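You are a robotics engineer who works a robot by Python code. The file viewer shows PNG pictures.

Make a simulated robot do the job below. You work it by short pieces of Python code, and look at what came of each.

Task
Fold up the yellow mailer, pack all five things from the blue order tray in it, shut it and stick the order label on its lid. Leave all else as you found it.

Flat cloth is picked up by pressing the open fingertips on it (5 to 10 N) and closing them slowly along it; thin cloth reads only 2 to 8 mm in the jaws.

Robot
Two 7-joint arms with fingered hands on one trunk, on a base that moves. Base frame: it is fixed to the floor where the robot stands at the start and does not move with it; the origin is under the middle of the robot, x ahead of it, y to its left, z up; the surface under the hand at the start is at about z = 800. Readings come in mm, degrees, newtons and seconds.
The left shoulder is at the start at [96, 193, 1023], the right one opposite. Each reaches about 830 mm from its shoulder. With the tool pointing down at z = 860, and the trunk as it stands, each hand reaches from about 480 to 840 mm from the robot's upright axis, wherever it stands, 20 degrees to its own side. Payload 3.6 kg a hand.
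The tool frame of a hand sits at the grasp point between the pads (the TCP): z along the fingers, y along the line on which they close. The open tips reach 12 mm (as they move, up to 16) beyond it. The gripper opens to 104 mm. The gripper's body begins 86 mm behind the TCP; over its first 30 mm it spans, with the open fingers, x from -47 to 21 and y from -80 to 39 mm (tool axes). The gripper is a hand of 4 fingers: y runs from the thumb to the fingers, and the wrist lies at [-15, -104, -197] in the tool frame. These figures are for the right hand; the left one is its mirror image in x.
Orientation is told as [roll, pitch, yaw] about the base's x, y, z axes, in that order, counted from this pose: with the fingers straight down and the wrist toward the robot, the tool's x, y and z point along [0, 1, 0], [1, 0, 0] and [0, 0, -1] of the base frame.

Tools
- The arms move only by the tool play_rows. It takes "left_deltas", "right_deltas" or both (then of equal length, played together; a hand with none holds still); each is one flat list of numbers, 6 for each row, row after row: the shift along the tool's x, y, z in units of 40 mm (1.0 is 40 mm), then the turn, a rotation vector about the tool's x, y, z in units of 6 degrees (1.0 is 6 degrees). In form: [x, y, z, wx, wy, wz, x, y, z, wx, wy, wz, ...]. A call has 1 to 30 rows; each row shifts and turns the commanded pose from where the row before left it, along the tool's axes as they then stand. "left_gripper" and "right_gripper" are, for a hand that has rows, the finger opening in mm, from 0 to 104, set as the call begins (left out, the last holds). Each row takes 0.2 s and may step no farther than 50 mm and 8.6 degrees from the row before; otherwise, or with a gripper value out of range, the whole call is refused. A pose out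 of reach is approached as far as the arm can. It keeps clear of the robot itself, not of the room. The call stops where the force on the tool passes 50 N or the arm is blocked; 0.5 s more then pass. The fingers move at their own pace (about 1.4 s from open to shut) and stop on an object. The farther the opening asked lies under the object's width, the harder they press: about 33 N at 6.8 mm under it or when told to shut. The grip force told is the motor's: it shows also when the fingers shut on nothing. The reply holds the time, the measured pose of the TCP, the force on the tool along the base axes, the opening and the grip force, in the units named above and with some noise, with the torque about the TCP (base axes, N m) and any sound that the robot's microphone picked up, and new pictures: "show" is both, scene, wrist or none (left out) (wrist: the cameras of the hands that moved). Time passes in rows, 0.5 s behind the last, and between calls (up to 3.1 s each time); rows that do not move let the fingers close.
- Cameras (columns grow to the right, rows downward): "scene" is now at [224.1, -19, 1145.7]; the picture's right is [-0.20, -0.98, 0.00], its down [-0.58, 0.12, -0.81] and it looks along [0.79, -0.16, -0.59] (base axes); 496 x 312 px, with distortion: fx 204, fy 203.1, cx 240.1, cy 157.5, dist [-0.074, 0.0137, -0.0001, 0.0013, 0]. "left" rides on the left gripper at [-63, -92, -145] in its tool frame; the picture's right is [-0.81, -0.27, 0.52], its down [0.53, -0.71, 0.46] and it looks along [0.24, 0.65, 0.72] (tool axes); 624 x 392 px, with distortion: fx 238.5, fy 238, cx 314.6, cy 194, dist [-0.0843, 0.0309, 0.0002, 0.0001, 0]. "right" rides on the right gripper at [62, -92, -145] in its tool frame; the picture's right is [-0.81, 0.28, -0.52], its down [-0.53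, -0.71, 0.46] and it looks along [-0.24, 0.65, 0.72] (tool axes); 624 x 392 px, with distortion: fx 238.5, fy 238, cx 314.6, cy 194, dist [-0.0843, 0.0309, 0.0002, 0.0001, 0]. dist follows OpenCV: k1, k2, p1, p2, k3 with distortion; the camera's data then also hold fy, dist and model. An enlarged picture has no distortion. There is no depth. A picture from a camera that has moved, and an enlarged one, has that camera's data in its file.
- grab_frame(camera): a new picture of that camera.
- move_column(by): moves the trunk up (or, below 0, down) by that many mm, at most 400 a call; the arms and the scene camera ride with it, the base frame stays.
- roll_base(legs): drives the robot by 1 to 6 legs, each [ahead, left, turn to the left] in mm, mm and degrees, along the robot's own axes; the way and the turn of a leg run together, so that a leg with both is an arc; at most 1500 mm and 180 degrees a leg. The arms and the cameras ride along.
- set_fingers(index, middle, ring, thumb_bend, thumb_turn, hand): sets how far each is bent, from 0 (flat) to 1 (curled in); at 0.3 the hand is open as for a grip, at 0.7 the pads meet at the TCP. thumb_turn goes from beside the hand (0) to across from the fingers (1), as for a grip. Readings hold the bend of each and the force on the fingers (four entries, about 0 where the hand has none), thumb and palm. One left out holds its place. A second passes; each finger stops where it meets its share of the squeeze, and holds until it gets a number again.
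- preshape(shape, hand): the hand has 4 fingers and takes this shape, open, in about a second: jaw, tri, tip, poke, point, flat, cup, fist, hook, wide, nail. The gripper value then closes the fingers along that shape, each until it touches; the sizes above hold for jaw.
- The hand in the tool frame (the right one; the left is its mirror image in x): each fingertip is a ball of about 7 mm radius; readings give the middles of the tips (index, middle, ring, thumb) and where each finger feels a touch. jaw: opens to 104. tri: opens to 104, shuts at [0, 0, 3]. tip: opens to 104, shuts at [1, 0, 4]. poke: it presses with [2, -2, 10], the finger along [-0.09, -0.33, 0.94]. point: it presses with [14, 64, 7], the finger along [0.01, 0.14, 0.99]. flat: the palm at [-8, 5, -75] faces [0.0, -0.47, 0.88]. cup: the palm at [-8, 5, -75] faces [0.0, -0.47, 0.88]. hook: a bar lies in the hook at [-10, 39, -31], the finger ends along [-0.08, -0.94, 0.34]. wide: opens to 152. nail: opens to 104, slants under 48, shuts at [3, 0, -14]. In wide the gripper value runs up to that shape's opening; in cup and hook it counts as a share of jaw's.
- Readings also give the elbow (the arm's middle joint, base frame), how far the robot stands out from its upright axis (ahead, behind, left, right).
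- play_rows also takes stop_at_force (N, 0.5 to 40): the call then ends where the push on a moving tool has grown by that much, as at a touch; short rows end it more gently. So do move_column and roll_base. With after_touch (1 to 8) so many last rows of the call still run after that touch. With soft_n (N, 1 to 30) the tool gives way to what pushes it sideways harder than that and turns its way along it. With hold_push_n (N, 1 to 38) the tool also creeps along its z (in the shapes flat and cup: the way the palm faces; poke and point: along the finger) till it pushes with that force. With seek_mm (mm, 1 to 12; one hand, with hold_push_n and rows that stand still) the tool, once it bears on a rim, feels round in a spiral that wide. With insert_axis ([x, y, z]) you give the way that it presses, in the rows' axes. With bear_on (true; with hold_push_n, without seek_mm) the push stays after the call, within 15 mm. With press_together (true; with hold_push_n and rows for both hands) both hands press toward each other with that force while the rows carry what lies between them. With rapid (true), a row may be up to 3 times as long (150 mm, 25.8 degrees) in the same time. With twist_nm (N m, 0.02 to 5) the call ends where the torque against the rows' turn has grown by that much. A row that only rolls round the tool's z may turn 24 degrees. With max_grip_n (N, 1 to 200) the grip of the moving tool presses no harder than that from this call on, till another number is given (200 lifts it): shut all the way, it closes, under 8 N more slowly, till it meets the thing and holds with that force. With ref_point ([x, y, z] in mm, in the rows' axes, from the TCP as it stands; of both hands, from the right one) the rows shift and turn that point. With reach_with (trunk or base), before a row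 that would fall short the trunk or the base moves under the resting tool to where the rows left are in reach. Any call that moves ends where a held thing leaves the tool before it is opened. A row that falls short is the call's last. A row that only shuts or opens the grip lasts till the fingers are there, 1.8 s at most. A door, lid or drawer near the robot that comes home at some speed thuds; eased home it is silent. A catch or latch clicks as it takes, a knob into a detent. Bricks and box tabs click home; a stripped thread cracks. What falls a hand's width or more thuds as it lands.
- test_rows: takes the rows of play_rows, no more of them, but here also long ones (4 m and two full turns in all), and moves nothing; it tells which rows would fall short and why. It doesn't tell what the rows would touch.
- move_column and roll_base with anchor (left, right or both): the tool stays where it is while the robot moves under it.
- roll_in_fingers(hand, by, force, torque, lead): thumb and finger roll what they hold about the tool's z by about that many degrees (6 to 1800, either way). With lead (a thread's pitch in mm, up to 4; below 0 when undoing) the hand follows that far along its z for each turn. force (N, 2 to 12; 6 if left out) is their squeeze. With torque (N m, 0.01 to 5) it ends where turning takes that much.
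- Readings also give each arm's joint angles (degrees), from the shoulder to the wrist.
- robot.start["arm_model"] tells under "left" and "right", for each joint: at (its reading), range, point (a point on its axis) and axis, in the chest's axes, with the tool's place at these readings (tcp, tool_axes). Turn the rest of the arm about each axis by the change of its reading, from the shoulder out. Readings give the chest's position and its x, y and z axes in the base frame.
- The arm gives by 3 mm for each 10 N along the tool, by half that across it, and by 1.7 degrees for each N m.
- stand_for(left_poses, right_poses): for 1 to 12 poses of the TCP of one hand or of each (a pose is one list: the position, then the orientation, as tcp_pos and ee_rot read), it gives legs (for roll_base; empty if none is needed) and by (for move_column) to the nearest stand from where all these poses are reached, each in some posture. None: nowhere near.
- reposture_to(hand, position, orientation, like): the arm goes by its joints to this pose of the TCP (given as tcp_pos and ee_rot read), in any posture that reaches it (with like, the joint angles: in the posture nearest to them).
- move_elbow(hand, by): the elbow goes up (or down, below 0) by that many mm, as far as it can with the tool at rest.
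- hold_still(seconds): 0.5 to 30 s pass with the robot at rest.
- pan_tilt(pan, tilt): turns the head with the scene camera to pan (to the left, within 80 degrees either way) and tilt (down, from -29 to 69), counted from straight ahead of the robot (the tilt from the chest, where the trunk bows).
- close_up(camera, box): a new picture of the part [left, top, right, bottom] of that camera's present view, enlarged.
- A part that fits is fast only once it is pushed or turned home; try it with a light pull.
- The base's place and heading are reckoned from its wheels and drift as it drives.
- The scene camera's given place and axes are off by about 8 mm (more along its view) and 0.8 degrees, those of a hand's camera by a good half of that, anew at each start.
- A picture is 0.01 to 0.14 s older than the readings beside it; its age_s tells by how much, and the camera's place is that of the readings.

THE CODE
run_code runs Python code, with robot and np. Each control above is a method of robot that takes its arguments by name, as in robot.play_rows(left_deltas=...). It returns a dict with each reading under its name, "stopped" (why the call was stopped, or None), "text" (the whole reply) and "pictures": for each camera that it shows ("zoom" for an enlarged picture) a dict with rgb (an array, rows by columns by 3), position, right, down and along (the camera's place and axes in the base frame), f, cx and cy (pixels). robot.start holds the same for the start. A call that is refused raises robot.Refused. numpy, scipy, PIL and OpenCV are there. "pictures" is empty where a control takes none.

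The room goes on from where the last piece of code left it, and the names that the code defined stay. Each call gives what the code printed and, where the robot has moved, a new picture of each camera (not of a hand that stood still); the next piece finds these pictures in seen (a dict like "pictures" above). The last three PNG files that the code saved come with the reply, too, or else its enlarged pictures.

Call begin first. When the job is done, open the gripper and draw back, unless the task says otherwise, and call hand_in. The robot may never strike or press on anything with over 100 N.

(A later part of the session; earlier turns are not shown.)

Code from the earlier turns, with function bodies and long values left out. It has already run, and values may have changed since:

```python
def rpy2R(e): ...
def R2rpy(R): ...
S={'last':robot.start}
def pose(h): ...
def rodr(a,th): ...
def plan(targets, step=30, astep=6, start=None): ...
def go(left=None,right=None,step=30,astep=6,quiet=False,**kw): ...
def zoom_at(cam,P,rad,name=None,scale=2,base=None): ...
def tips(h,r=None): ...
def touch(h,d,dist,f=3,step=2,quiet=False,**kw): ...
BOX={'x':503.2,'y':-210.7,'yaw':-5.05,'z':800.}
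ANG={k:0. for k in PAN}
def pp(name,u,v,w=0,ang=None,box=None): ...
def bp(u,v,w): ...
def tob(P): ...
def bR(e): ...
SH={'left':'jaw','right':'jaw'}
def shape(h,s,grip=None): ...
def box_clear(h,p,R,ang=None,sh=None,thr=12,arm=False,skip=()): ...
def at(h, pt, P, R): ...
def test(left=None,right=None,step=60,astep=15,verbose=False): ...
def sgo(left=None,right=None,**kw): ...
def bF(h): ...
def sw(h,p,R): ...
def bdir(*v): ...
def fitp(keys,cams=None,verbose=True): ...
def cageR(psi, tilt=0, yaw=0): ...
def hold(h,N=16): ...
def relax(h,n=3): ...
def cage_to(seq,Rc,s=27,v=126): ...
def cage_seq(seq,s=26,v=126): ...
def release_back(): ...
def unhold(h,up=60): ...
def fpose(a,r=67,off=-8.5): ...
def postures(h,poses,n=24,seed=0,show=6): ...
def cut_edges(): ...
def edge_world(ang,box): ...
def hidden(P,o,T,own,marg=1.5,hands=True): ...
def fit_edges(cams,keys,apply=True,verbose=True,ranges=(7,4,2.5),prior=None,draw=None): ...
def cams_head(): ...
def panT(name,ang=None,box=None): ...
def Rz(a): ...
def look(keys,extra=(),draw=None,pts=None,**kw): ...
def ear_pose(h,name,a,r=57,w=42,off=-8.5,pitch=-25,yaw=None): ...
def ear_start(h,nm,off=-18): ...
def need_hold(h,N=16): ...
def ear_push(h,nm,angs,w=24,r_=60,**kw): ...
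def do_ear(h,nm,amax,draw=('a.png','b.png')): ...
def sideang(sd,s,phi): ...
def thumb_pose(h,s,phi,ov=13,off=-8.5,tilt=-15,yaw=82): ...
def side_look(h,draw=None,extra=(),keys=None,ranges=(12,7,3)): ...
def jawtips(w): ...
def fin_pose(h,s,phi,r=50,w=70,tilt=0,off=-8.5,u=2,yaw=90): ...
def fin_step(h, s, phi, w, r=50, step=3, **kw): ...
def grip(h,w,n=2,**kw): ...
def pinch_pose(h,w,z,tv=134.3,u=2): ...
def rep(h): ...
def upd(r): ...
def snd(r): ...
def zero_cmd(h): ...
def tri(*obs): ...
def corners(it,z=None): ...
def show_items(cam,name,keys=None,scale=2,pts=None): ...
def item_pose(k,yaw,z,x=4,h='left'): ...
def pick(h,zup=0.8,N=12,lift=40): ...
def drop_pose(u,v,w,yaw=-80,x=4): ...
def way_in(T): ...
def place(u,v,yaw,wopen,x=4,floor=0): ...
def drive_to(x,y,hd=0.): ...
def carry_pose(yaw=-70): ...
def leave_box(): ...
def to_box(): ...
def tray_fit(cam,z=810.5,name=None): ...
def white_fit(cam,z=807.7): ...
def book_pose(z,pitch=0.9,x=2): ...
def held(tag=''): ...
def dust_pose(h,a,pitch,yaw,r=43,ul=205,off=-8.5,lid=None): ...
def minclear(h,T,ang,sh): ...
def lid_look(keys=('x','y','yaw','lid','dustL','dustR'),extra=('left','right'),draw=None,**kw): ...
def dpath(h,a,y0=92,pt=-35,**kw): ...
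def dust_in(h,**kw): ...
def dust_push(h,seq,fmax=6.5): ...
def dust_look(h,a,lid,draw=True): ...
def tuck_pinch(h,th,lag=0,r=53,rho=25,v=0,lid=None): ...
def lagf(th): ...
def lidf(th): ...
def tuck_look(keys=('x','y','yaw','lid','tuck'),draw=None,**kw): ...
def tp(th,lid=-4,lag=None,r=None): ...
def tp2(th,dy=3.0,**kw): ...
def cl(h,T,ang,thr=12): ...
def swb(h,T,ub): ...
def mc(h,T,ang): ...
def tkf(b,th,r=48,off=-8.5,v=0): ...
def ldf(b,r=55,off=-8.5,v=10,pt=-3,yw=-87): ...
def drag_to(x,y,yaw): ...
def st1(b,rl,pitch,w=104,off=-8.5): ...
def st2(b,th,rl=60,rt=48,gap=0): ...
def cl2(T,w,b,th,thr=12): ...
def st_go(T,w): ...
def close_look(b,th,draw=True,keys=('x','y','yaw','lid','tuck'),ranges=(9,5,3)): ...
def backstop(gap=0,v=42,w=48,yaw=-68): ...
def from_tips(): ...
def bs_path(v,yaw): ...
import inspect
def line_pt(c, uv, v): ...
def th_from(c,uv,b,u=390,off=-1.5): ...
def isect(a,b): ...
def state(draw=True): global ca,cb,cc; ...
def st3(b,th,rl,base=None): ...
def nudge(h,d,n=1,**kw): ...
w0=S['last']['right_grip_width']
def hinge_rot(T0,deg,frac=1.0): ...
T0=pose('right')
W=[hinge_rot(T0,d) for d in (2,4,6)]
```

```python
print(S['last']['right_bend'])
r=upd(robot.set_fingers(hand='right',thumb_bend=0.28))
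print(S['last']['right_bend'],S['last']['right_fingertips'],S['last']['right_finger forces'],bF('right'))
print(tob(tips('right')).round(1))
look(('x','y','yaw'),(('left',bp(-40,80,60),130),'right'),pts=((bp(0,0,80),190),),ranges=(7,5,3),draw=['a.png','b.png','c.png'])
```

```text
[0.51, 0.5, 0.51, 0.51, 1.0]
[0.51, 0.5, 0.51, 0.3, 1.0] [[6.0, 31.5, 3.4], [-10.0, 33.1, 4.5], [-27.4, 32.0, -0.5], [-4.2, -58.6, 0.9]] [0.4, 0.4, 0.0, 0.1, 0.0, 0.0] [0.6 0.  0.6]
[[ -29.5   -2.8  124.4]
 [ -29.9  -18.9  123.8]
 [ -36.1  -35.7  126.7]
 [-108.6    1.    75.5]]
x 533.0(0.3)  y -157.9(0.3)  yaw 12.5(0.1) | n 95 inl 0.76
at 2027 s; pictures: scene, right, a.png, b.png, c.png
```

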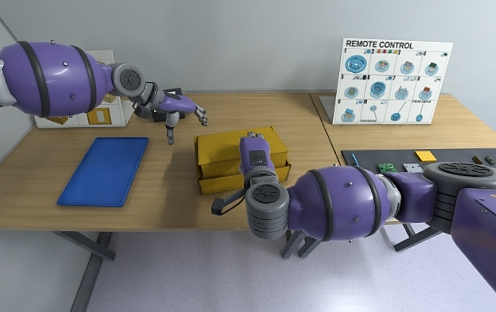

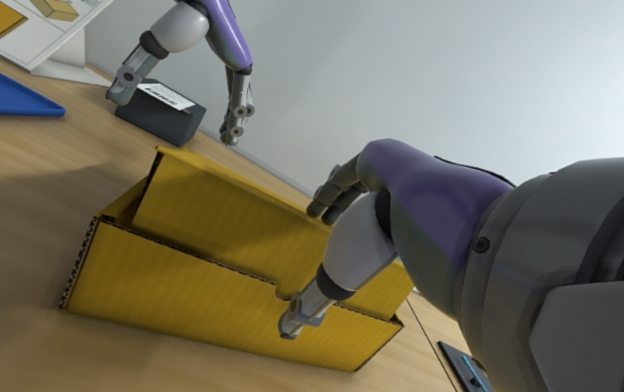

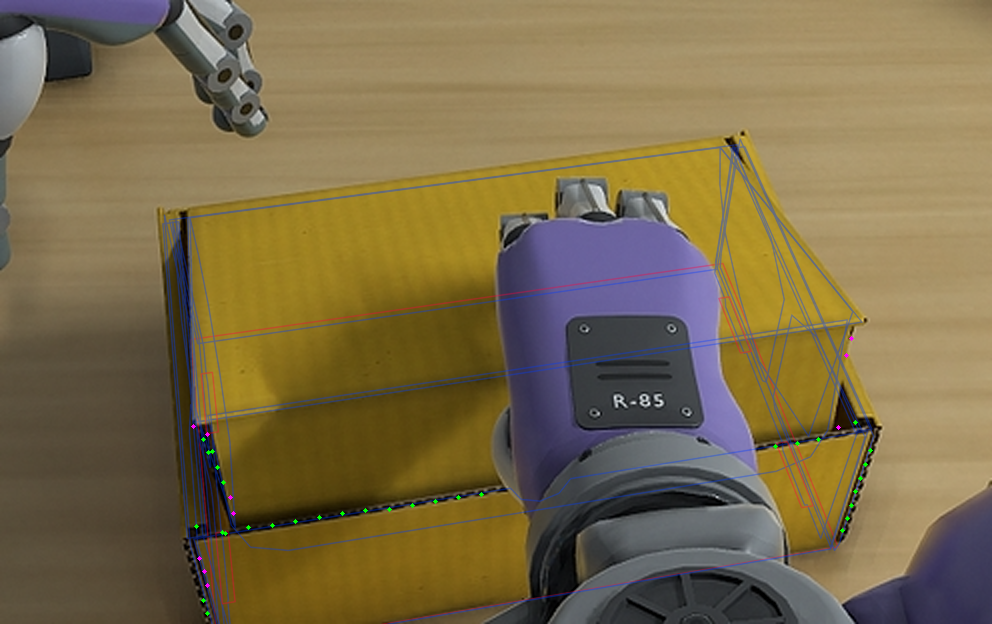

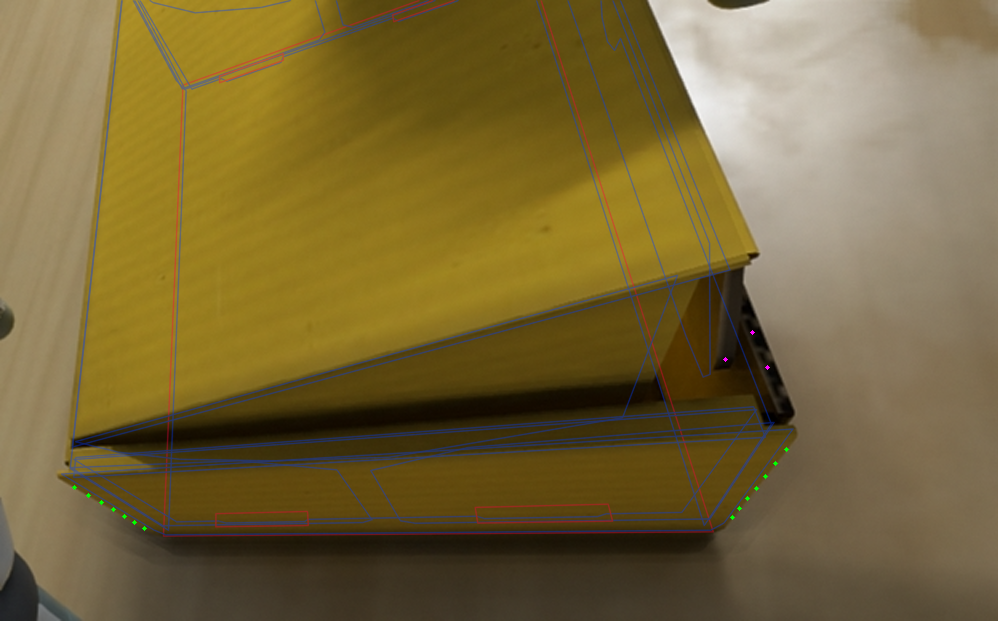

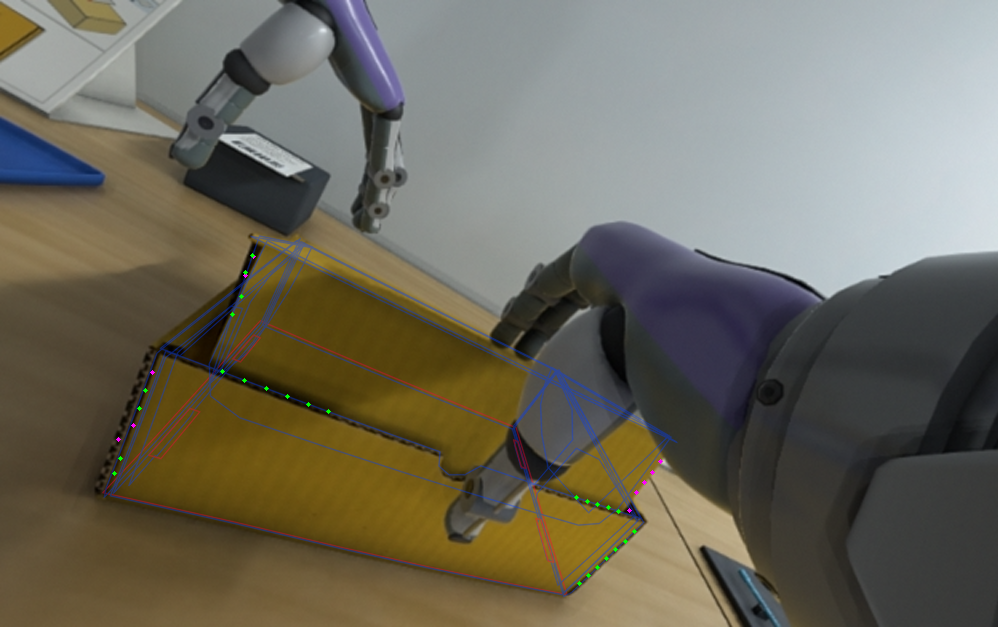

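```python
ft=np.array(S['last']['right_fingertips'])[:2].mean(0)
p0,R0=pose('right'); e0=R2rpy(Rz(-BOX['yaw'])@R0); print(e0)
v0=tob(tips('right'))[:2].mean(0)[1]
def push_pose(b,pitch,rl=41):
    Rr=rodr(Rz(BOX['yaw'])@np.array([0,1.,0]),np.radians(pitch))@R0
    return at('right',ft,pp('lid',318-rl,v0,-8.5,{'lid':b}),Rr)
seq=[(74,5),(77,10),(80,15),(83,19),(85.5,22),(87.5,24),(89,25)]
W=[push_pose(b,pt) for b,pt in seq]; print(R2rpy(W[-1][1]),test(right=W))
for (b,pt),q in zip(seq,W):
    r=go(right=q,step=3,astep=2.5,quiet=True,stop_at_force=6)
    print(b,tob(tips('right'))[:2].mean(0).round(1),tob(tips('right'))[3].round(0),S['last']['right_finger forces'][:5],bF('right'))
    if r['stopped']: break
ca=zoom_at('scene',bp(-20,0,80),190,'a.png')
cb=zoom_at('left',bp(-20,80,80),130,'b.png')
cc=zoom_at('right',bp(-70,50,80),130,'c.png')
```

```text
[  0.    0.  -12.5]
[-5.8 24.4 -1.2] True
74 [-30.9  -7.3 120.2] [-114.    5.   79.] [0.0, 1.6, 0.0, 0.0, 0.0] [ 0.5 -0.6  1.7]
77 [-35.   -8.  113.9] [-121.    3.   80.] [0.6, 0.5, 0.0, 0.0, 0.1] [0.4 0.3 1. ]
80 [-35.3  -7.6 105.7] [-124.    4.   80.] [0.5, 0.0, 0.1, 0.0, 0.0] [ 0.4 -0.3 -0.1]
NOTE ["stopped in row 2 (right hand): the force on the tool changed by as much as was asked; the commanded pose now lies on the row's line, as far along as the tool got"]
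83 [-35.   -6.8 105.7] [-125.    5.   83.] [0.7, 0.1, 0.0, 0.0, 0.0] [ 0.2 -0.   0.4]
at 2036 s; pictures: scene, right, a.png, b.png, c.png
```

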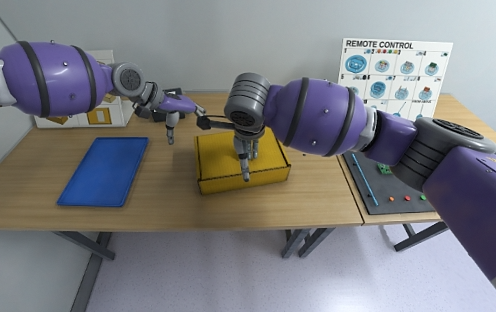

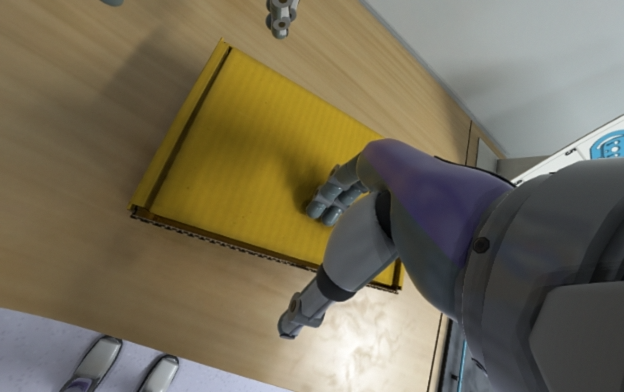

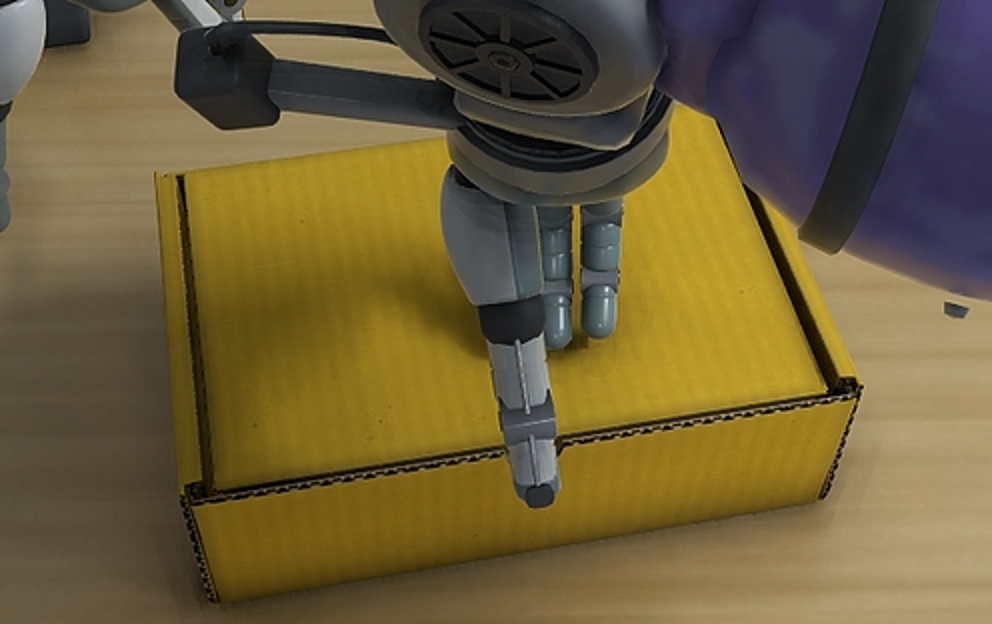

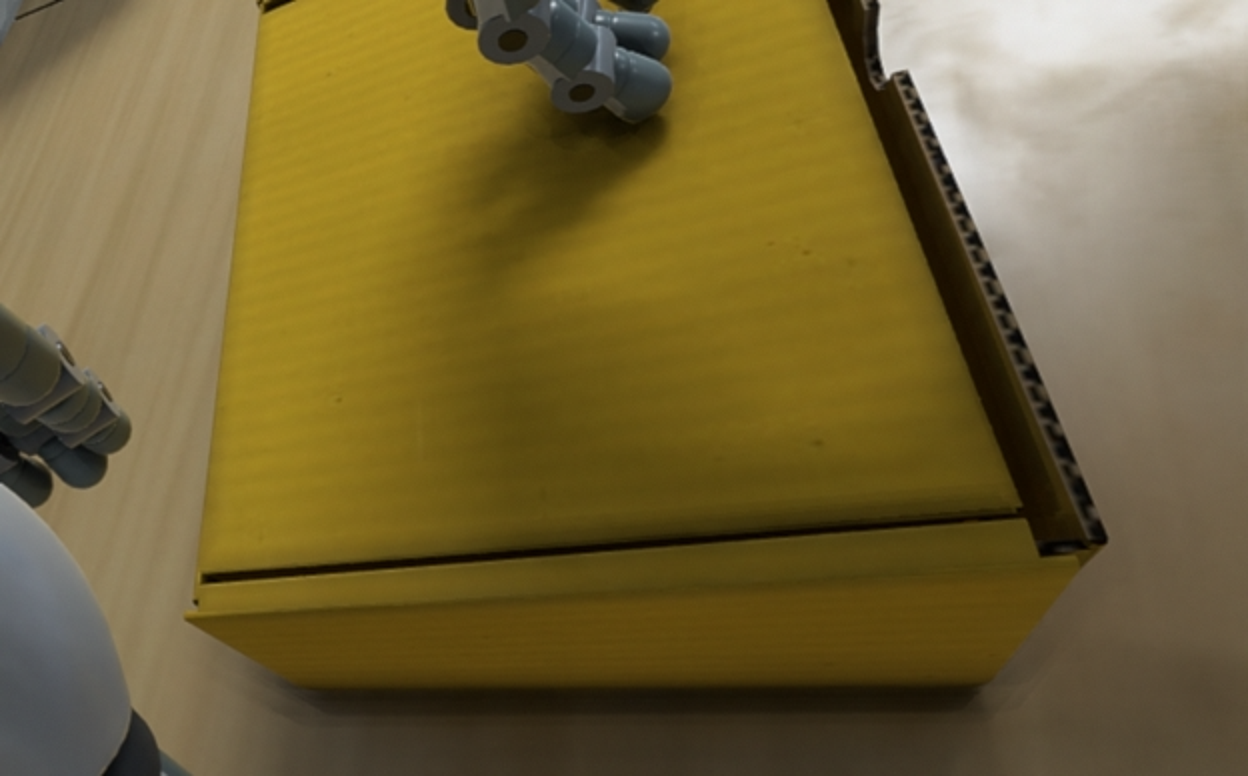

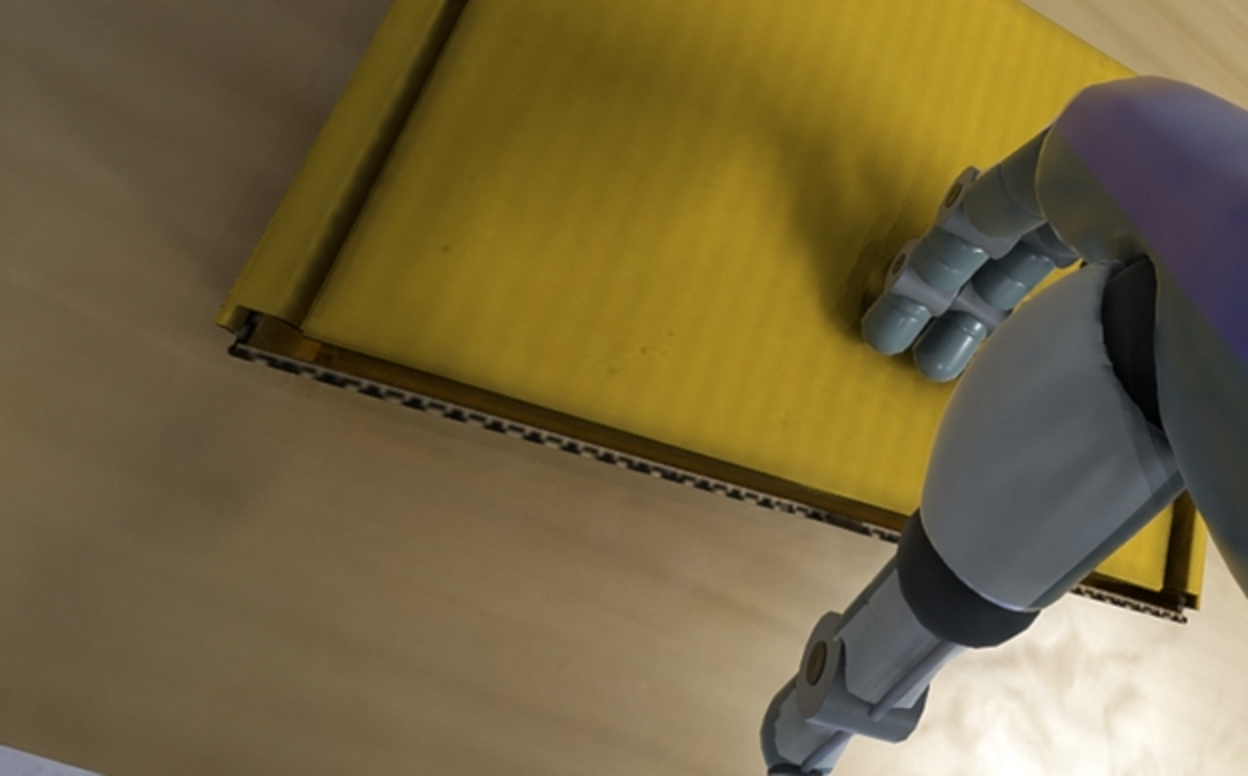

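```python
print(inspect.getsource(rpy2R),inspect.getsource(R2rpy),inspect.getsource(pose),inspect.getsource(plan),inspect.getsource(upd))
R0=np.array([[0,1,0],[1,0,0],[0,0,-1.]])
import dis,types
def gl(code):
    s={i.argval for i in dis.get_instructions(code) if i.opname=='LOAD_GLOBAL'}
    for k in code.co_consts:
        if isinstance(k,types.CodeType): s|=gl(k)
    return s
use={}
for n_,f_ in list(globals().items()):
    if isinstance(f_,types.FunctionType) and f_.__globals__ is globals():
        for g_ in gl(f_.__code__):
            if g_ in globals() and not callable(globals()[g_]) and not isinstance(globals()[g_],types.ModuleType): use.setdefault(g_,[]).append(n_)
for k_,v_ in use.items(): print(k_,v_[:8])
r=upd(robot.hold_still(seconds=0.5)); print(r['text']); print(tob(tips('right')).round(1))
```

```text
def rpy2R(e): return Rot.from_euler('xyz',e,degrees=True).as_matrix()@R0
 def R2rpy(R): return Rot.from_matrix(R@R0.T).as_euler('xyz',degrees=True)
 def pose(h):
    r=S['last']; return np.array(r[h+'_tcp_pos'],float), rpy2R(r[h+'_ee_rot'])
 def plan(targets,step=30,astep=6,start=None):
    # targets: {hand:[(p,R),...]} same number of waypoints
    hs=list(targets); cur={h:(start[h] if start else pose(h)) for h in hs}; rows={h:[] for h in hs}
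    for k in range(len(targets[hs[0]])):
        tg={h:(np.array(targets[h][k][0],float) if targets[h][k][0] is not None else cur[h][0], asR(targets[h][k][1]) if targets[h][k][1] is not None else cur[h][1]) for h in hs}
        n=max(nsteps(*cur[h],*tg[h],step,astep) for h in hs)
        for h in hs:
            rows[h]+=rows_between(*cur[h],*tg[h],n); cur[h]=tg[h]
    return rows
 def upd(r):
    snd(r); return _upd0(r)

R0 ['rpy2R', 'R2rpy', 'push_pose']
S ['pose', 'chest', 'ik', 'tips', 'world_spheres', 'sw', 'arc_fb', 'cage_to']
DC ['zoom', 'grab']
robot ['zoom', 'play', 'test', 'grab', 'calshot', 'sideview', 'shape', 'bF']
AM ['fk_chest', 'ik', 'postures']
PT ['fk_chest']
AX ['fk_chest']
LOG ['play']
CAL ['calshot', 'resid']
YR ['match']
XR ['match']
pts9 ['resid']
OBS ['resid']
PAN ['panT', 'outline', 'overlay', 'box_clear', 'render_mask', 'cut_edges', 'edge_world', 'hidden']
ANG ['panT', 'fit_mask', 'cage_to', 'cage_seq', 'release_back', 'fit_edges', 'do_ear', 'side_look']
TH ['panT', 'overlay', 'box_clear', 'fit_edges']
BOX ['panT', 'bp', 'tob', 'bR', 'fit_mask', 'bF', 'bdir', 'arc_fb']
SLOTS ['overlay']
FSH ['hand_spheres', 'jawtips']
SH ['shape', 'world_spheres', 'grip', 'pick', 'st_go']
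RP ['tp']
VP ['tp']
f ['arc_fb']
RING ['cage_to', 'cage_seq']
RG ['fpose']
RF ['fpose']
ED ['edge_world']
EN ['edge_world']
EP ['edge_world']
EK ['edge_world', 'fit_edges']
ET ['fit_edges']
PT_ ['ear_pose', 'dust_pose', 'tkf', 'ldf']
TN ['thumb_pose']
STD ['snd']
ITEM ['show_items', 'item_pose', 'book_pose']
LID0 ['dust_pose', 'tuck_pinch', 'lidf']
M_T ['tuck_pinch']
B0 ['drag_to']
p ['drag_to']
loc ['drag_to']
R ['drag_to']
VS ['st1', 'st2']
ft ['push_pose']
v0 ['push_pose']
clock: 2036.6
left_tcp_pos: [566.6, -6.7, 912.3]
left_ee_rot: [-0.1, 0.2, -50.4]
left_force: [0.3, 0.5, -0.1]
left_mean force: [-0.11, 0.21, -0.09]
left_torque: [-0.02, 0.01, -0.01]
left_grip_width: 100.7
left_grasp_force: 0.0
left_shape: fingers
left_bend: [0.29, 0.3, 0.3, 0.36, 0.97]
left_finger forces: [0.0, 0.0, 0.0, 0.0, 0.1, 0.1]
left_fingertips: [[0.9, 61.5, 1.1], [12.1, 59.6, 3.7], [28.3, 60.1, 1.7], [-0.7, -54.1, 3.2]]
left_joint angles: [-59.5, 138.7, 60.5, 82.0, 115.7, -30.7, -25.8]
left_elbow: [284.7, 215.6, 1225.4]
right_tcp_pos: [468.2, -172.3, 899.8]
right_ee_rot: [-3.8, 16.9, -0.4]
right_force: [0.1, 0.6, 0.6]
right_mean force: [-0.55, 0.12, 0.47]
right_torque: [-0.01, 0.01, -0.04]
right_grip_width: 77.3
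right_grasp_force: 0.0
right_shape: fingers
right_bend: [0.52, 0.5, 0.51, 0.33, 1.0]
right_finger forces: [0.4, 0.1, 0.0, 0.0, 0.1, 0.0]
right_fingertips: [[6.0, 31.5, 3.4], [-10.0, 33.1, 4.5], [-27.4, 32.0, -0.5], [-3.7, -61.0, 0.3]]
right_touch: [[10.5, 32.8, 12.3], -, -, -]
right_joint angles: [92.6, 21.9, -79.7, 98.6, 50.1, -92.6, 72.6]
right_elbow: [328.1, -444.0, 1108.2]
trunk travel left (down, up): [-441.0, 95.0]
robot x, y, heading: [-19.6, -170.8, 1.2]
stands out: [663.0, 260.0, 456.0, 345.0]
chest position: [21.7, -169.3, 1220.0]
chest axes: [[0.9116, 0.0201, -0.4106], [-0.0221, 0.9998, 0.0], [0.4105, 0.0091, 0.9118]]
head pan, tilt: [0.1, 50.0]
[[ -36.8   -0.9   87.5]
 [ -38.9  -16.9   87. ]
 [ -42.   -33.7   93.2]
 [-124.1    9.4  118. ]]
at 2037 s; pictures: scene
```

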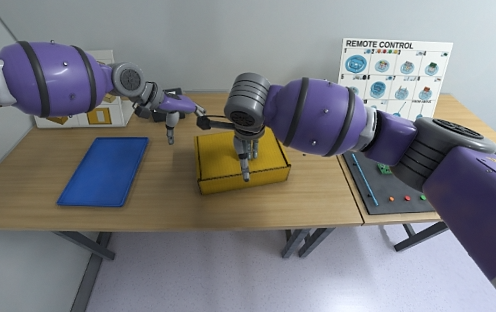

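```python
SH['right']=90.
p,R=pose('right')
sgo(right=(p+[0,0,12],R),step=2,quiet=True); print(S['last']['right_finger forces'])
sgo(right=(p+[-10,-30,110],rpy2R([0,-5,0])),step=15,quiet=True)
r=upd(robot.hold_still(seconds=3))
ANG['lid']=89; ANG['tuck']=88
ca=zoom_at('scene',bp(0,0,60),210,'a.png')
cb=zoom_at('left',bp(-20,60,80),160,'b.png')
cc=zoom_at('right',bp(-20,30,80),170,'c.png')
```

```text
[0.0, 0.0, 0.0, 0.0, 0.0, 0.0]
at 2043 s; pictures: scene, right, a.png, b.png, c.png
```

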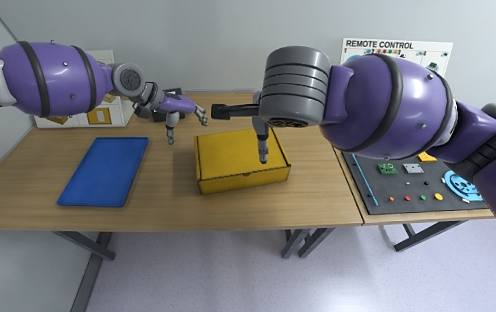

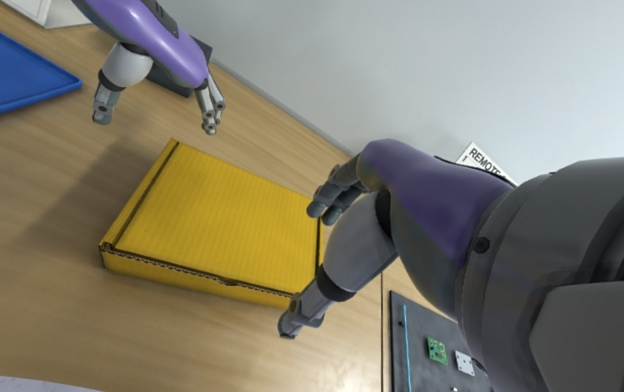

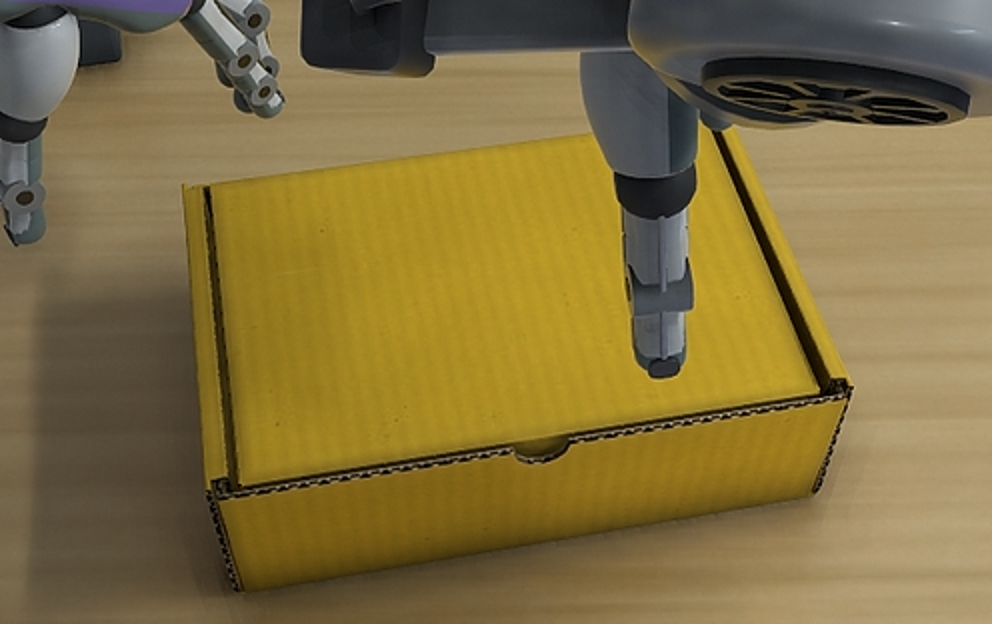

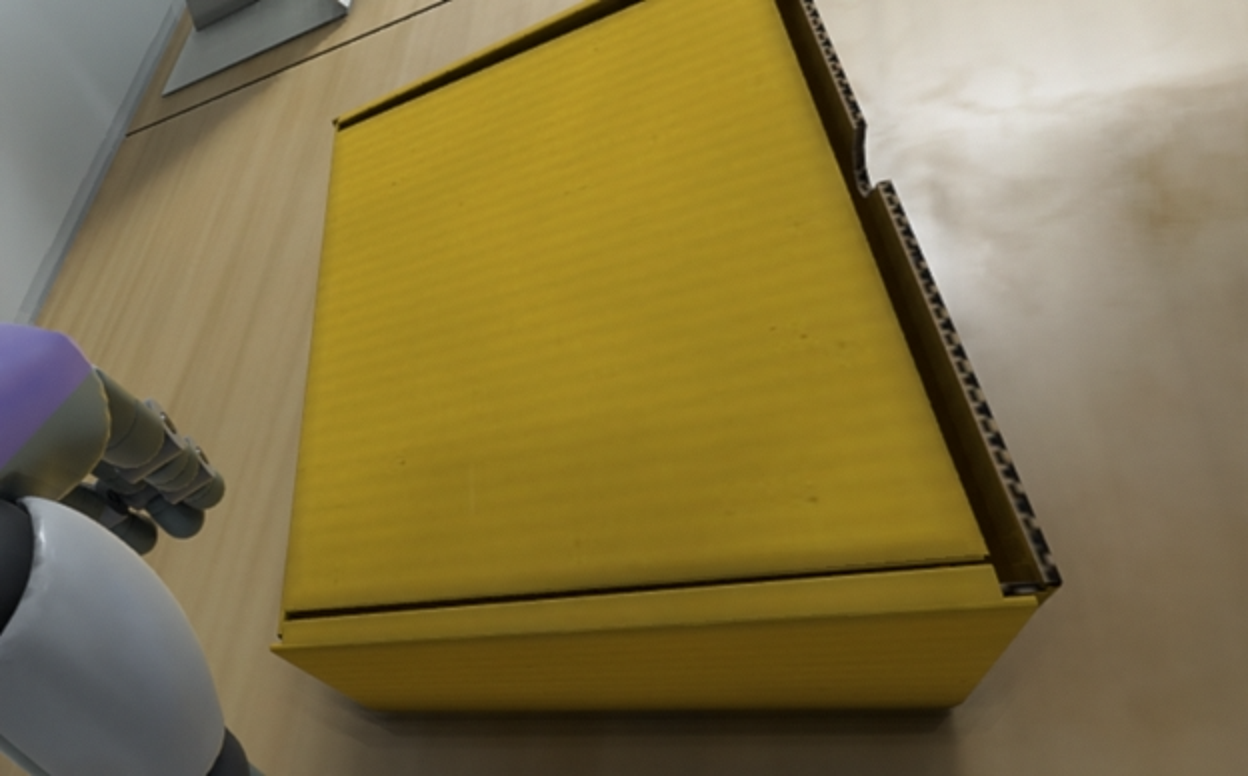

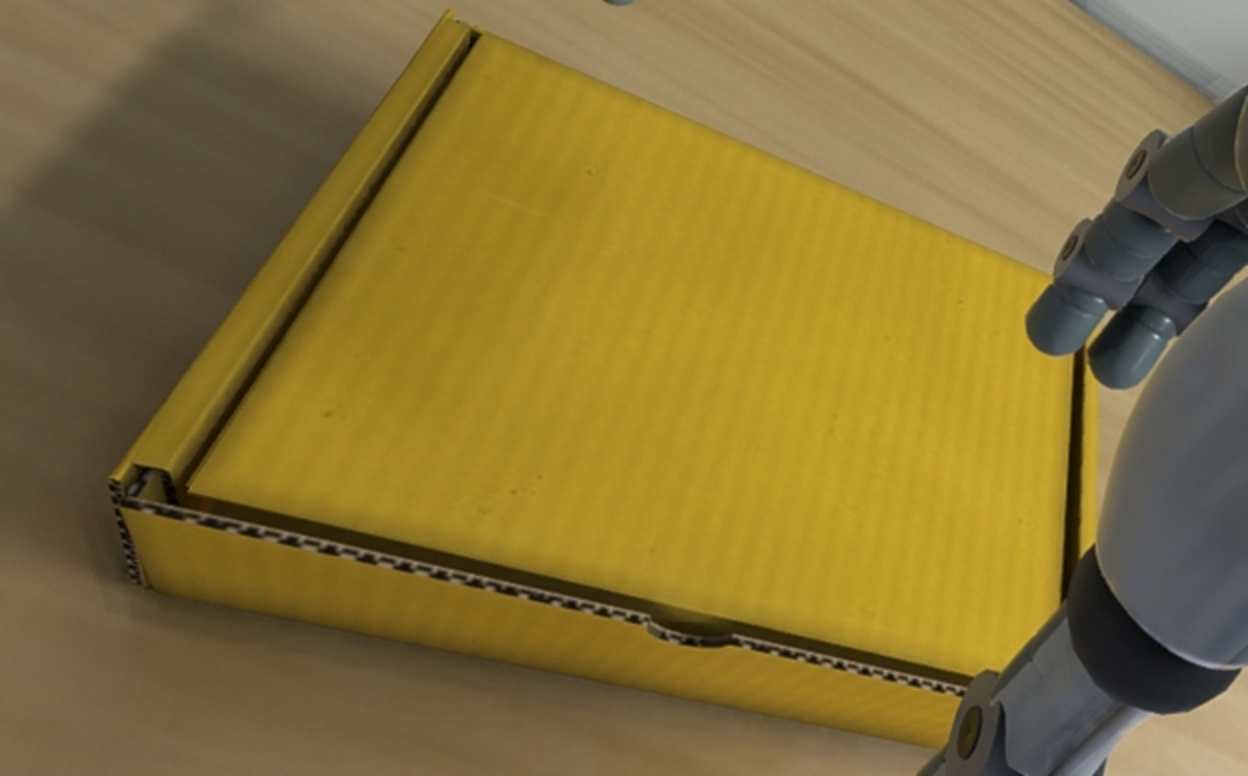

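```python
look(('x','y','yaw'),(('left',bp(-20,60,60),160),'right'),pts=((bp(0,0,60),200),),ranges=(7,5,3),draw=['d.png','e.png','f.png'])
for nm,obs in dict(lid_front_left=((ca,(240,486)),(cb,(989,556)),(cc,(189,490))),
    lid_back_left=((ca,(211,186)),(cb,(286,612)),(cc,(482,32))),
    side_front_top=((ca,(208,491)),(cb,(1036,600)),(cc,(110,481))),
    front_top_outer=((ca,(222,500)),(cb,(1061,583)),(cc,(126,505))),
    side_back_top=((ca,(183,185)),(cb,(271,650)),(cc,(450,12))),
    front_bottom=((ca,(245,591)),(cc,(148,589)))).items():
    P,e=tri(*obs); print(nm,tob(P).round(1),round(e,1))
```

```text
x 531.7(0.3)  y -157.0(0.4)  yaw 12.6(0.1) | n 130 inl 0.79
lid_front_left [-77.9 113.   76. ] 1.3
lid_back_left [ 81.5 113.4  80.8] 1.5
side_front_top [-81.1 124.7  80.7] 0.6
front_top_outer [-85.1 120.4  79.1] 1.1
side_back_top [ 86.  125.   79.2] 1.3
front_bottom [-78.5 122.5   0.3] 0.7
at 2043 s; pictures: d.png, e.png, f.png
```

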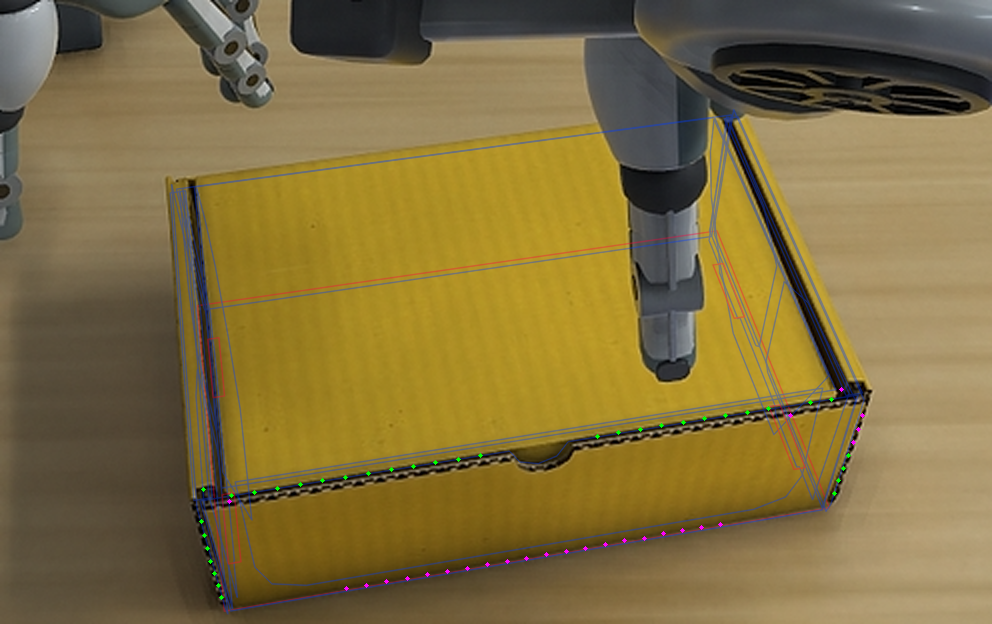

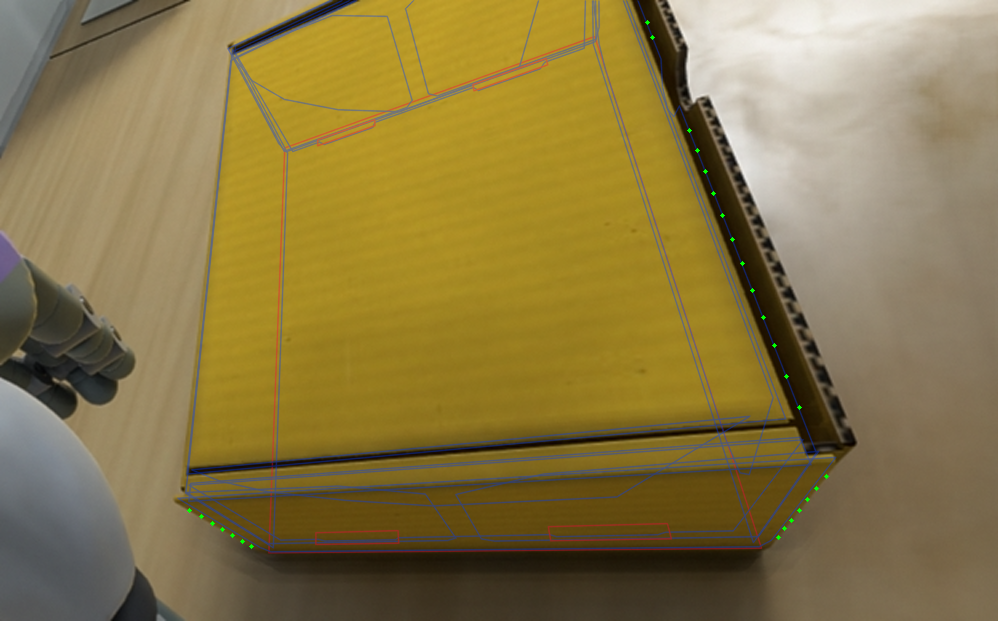

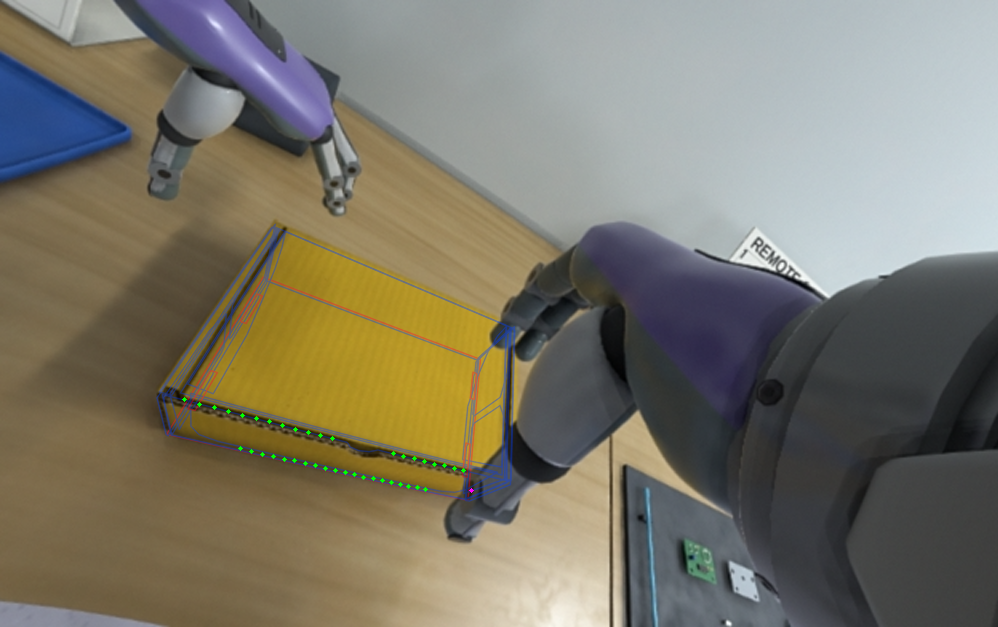

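```python
ANG['lid']=91.5; ANG['front']=86.5
ca=zoom_at('left',[780,120,860],110,'a.png')
cb=zoom_at('scene',[790,120,850],130,'b.png')
```

```text
at 2043 s; pictures: a.png, b.png
```

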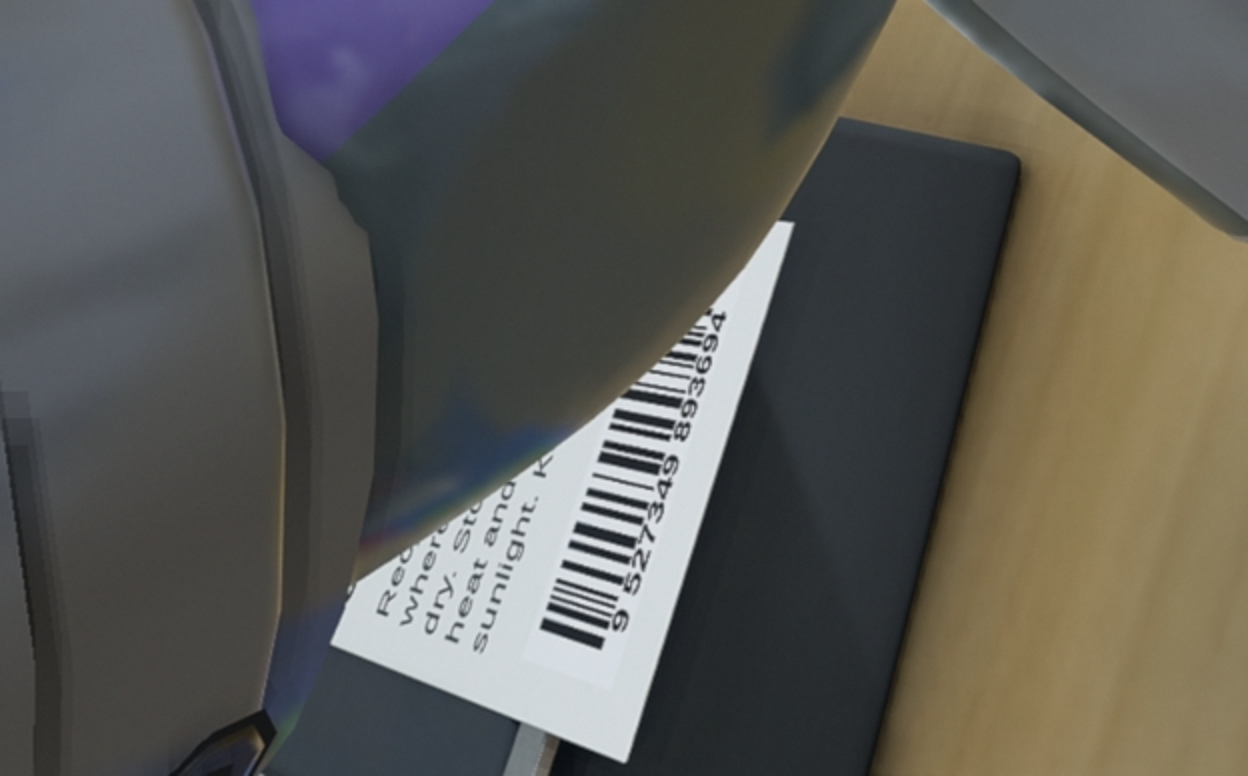

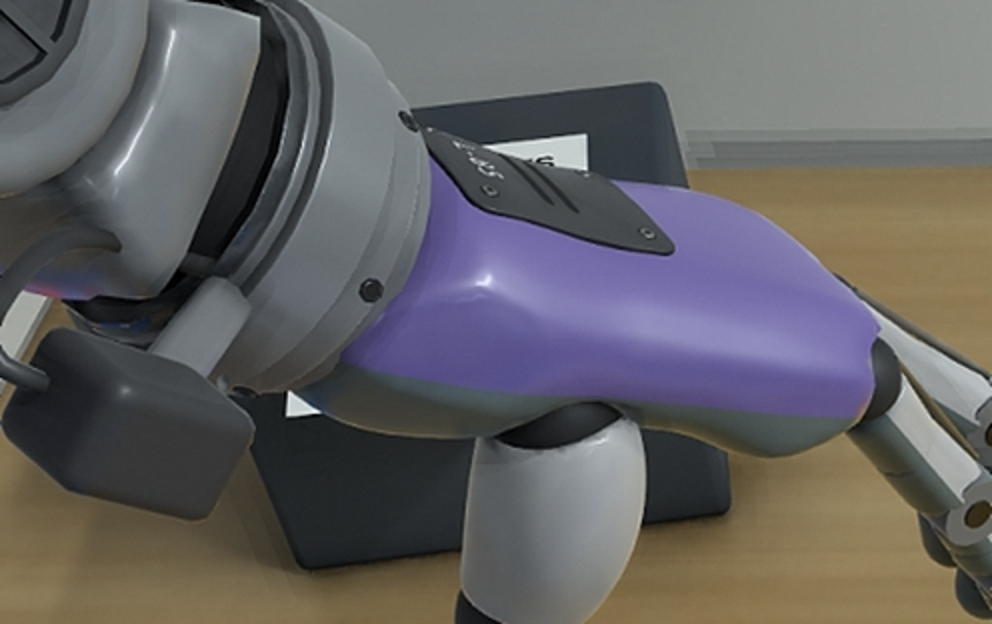

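```python
p,R=pose('left'); sgo(left=(p+[-40,90,70],R),step=20,quiet=True)
shape('left','jaw',104)
shape('right','jaw',72)
ftr=np.array(S['last']['right_fingertips']); print(ftr)
def fw(dw): return at('right',ftr[:2].mean(0),bp(-22,-45,85.5+dw),bR([0,-22,0]))
print(test(right=[fw(50),fw(0)]),box_clear('right',*fw(0),sh=72.,arm=True),sw('right',*fw(0)))
sgo(right=[fw(60),fw(10)],step=15,quiet=True); print(tob(tips('right')).round(1))
r=touch('right',[0,0,-1],16,f=3.5,step=1.2,quiet=True); print(tob(tips('right')).round(1),S['last']['right_finger forces'],bF('right'),S['last']['right_bend'])
cc=zoom_at('right',bp(-80,0,70),130,'c.png')
```

```text
[[  5.9  42.9   4.7]
 [-11.4  43.    4.5]
 [-26.7  43.9   1.1]
 [ -0.4 -42.9   2.2]]
True [('front', 'thumbtip', 11), ('lid', 'indextip', 3), ('lid', 'middletip', 3), ('lid', 'ringtip', 7)] 348
[[ -20.5  -36.    94.6]
 [ -20.5  -53.3   95. ]
 [ -21.   -68.6   98.6]
 [-101.1  -42.4   65.1]]
NOTE ["stopped in row 12 (right hand): the force on the tool changed by as much as was asked; the commanded pose now lies on the row's line, as far along as the tool got"]
[[ -20.9  -36.5   86.2]
 [ -20.9  -53.8   86.6]
 [ -21.4  -69.1   90.2]
 [-101.3  -42.9   56.2]] [0.0, 2.1, 0.0, 0.0, 0.1, 0.0] [-1.1 -0.2  1.7] [0.42, 0.42, 0.42, 0.42, 0.99]
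at 2056 s; pictures: scene, right, left, c.png
```

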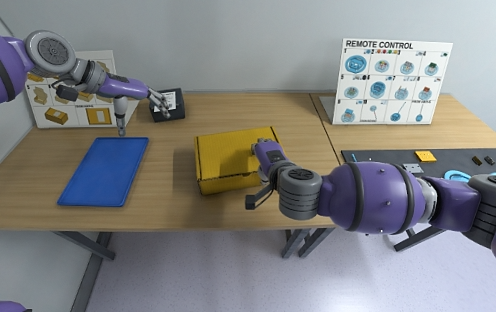

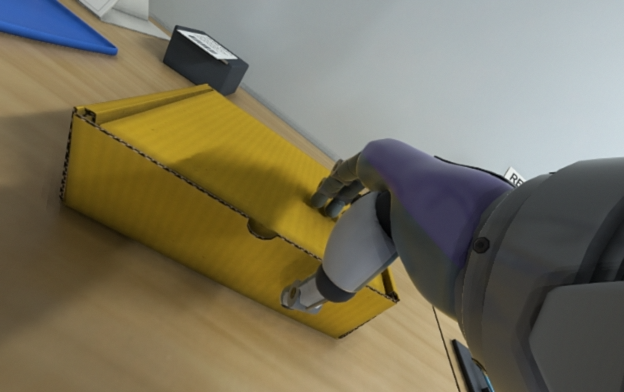

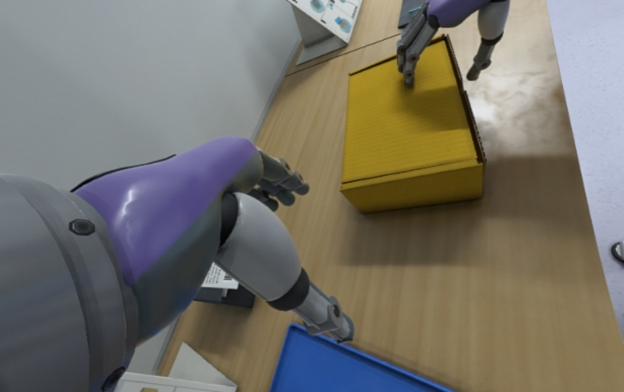

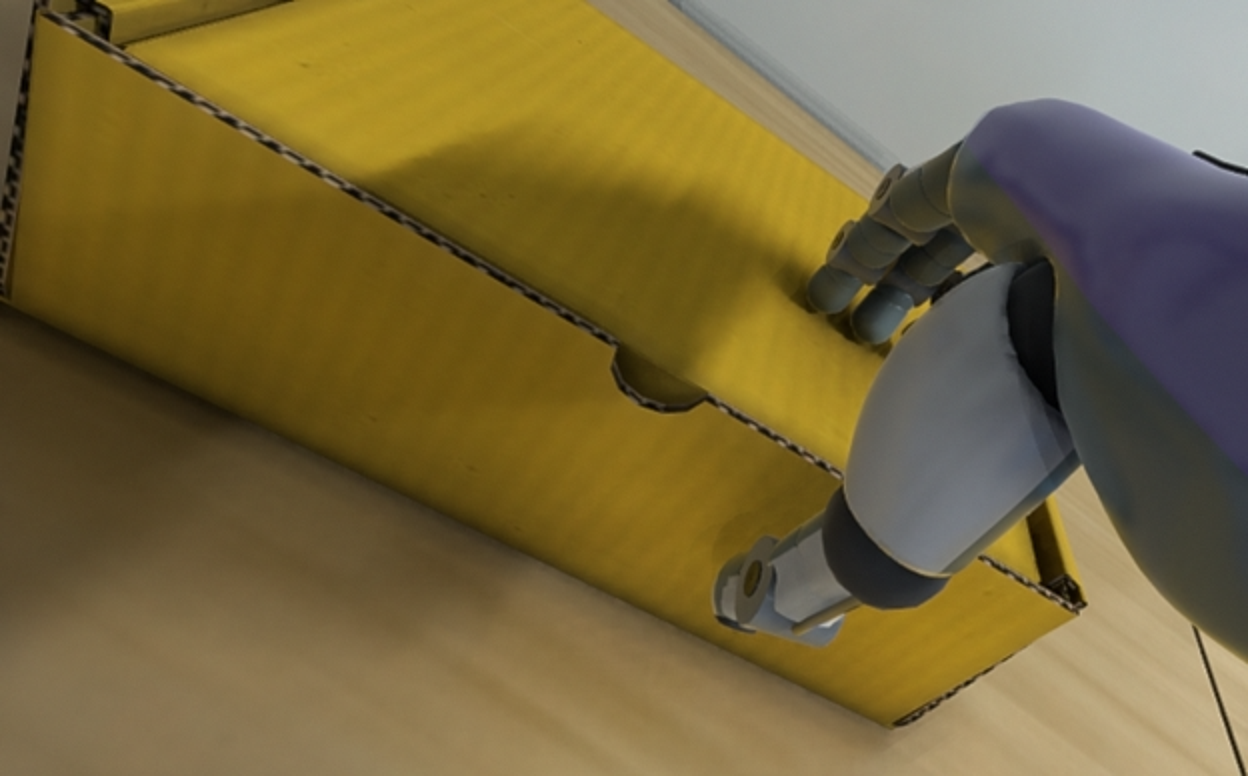

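```python
for i in range(4):
    nudge('right',[0,0,-0.7],2,max_grip_n=6); f_=bF('right'); print(tob(tips('right'))[1].round(1),S['last']['right_finger forces'][:5],f_)
    if f_[2]>5.5: break
for tb in (0.48,0.52,0.55):
    r=upd(robot.set_fingers(hand='right',thumb_bend=tb))
    print(tb,tob(tips('right'))[[1,3]].round(1).ravel(),S['last']['right_finger forces'][:5],bF('right'),S['last']['right_bend'])
    if S['last']['right_finger forces'][4]>4.5: break
cb=zoom_at('left',bp(-60,80,70),90,'b.png'); cc=zoom_at('right',bp(-80,50,70),130,'c.png')
```

```text
[-20.7 -53.9  86.9] [0.1, 3.3, 0.0, 0.0, 0.0] [-0.9  0.1  3. ]
[-19.9 -54.7  86.3] [0.0, 1.8, 0.1, 0.0, 0.0] [-0.5 -0.3  1.8]
[-21.8 -55.4  85.7] [0.0, 3.8, 0.0, 0.0, 0.1] [-0.   0.5  2.9]
[-21.9 -55.8  85.8] [0.1, 4.9, 0.0, 0.0, 0.0] [-0.5  0.7  4.3]
0.48 [-21.8 -55.1  86.3 -95.6 -42.3  56. ] [0.0, 4.4, 0.0, 0.1, 0.1] [-0.9  0.5  4. ] [0.42, 0.42, 0.42, 0.46, 0.99]
0.52 [-19.2 -54.6  87.1 -91.8 -42.7  57.9] [0.1, 3.6, 0.0, 0.0, 0.2] [-0.7  0.2  3.2] [0.42, 0.42, 0.42, 0.5, 0.99]
0.55 [-22.6 -52.8  85.8 -89.4 -40.6  58. ] [0.5, 2.8, 0.0, 0.0, 1.7] [-2.2  0.   2.8] [0.42, 0.41, 0.42, 0.49, 0.99]
at 2072 s; pictures: scene, right, b.png, c.png
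```

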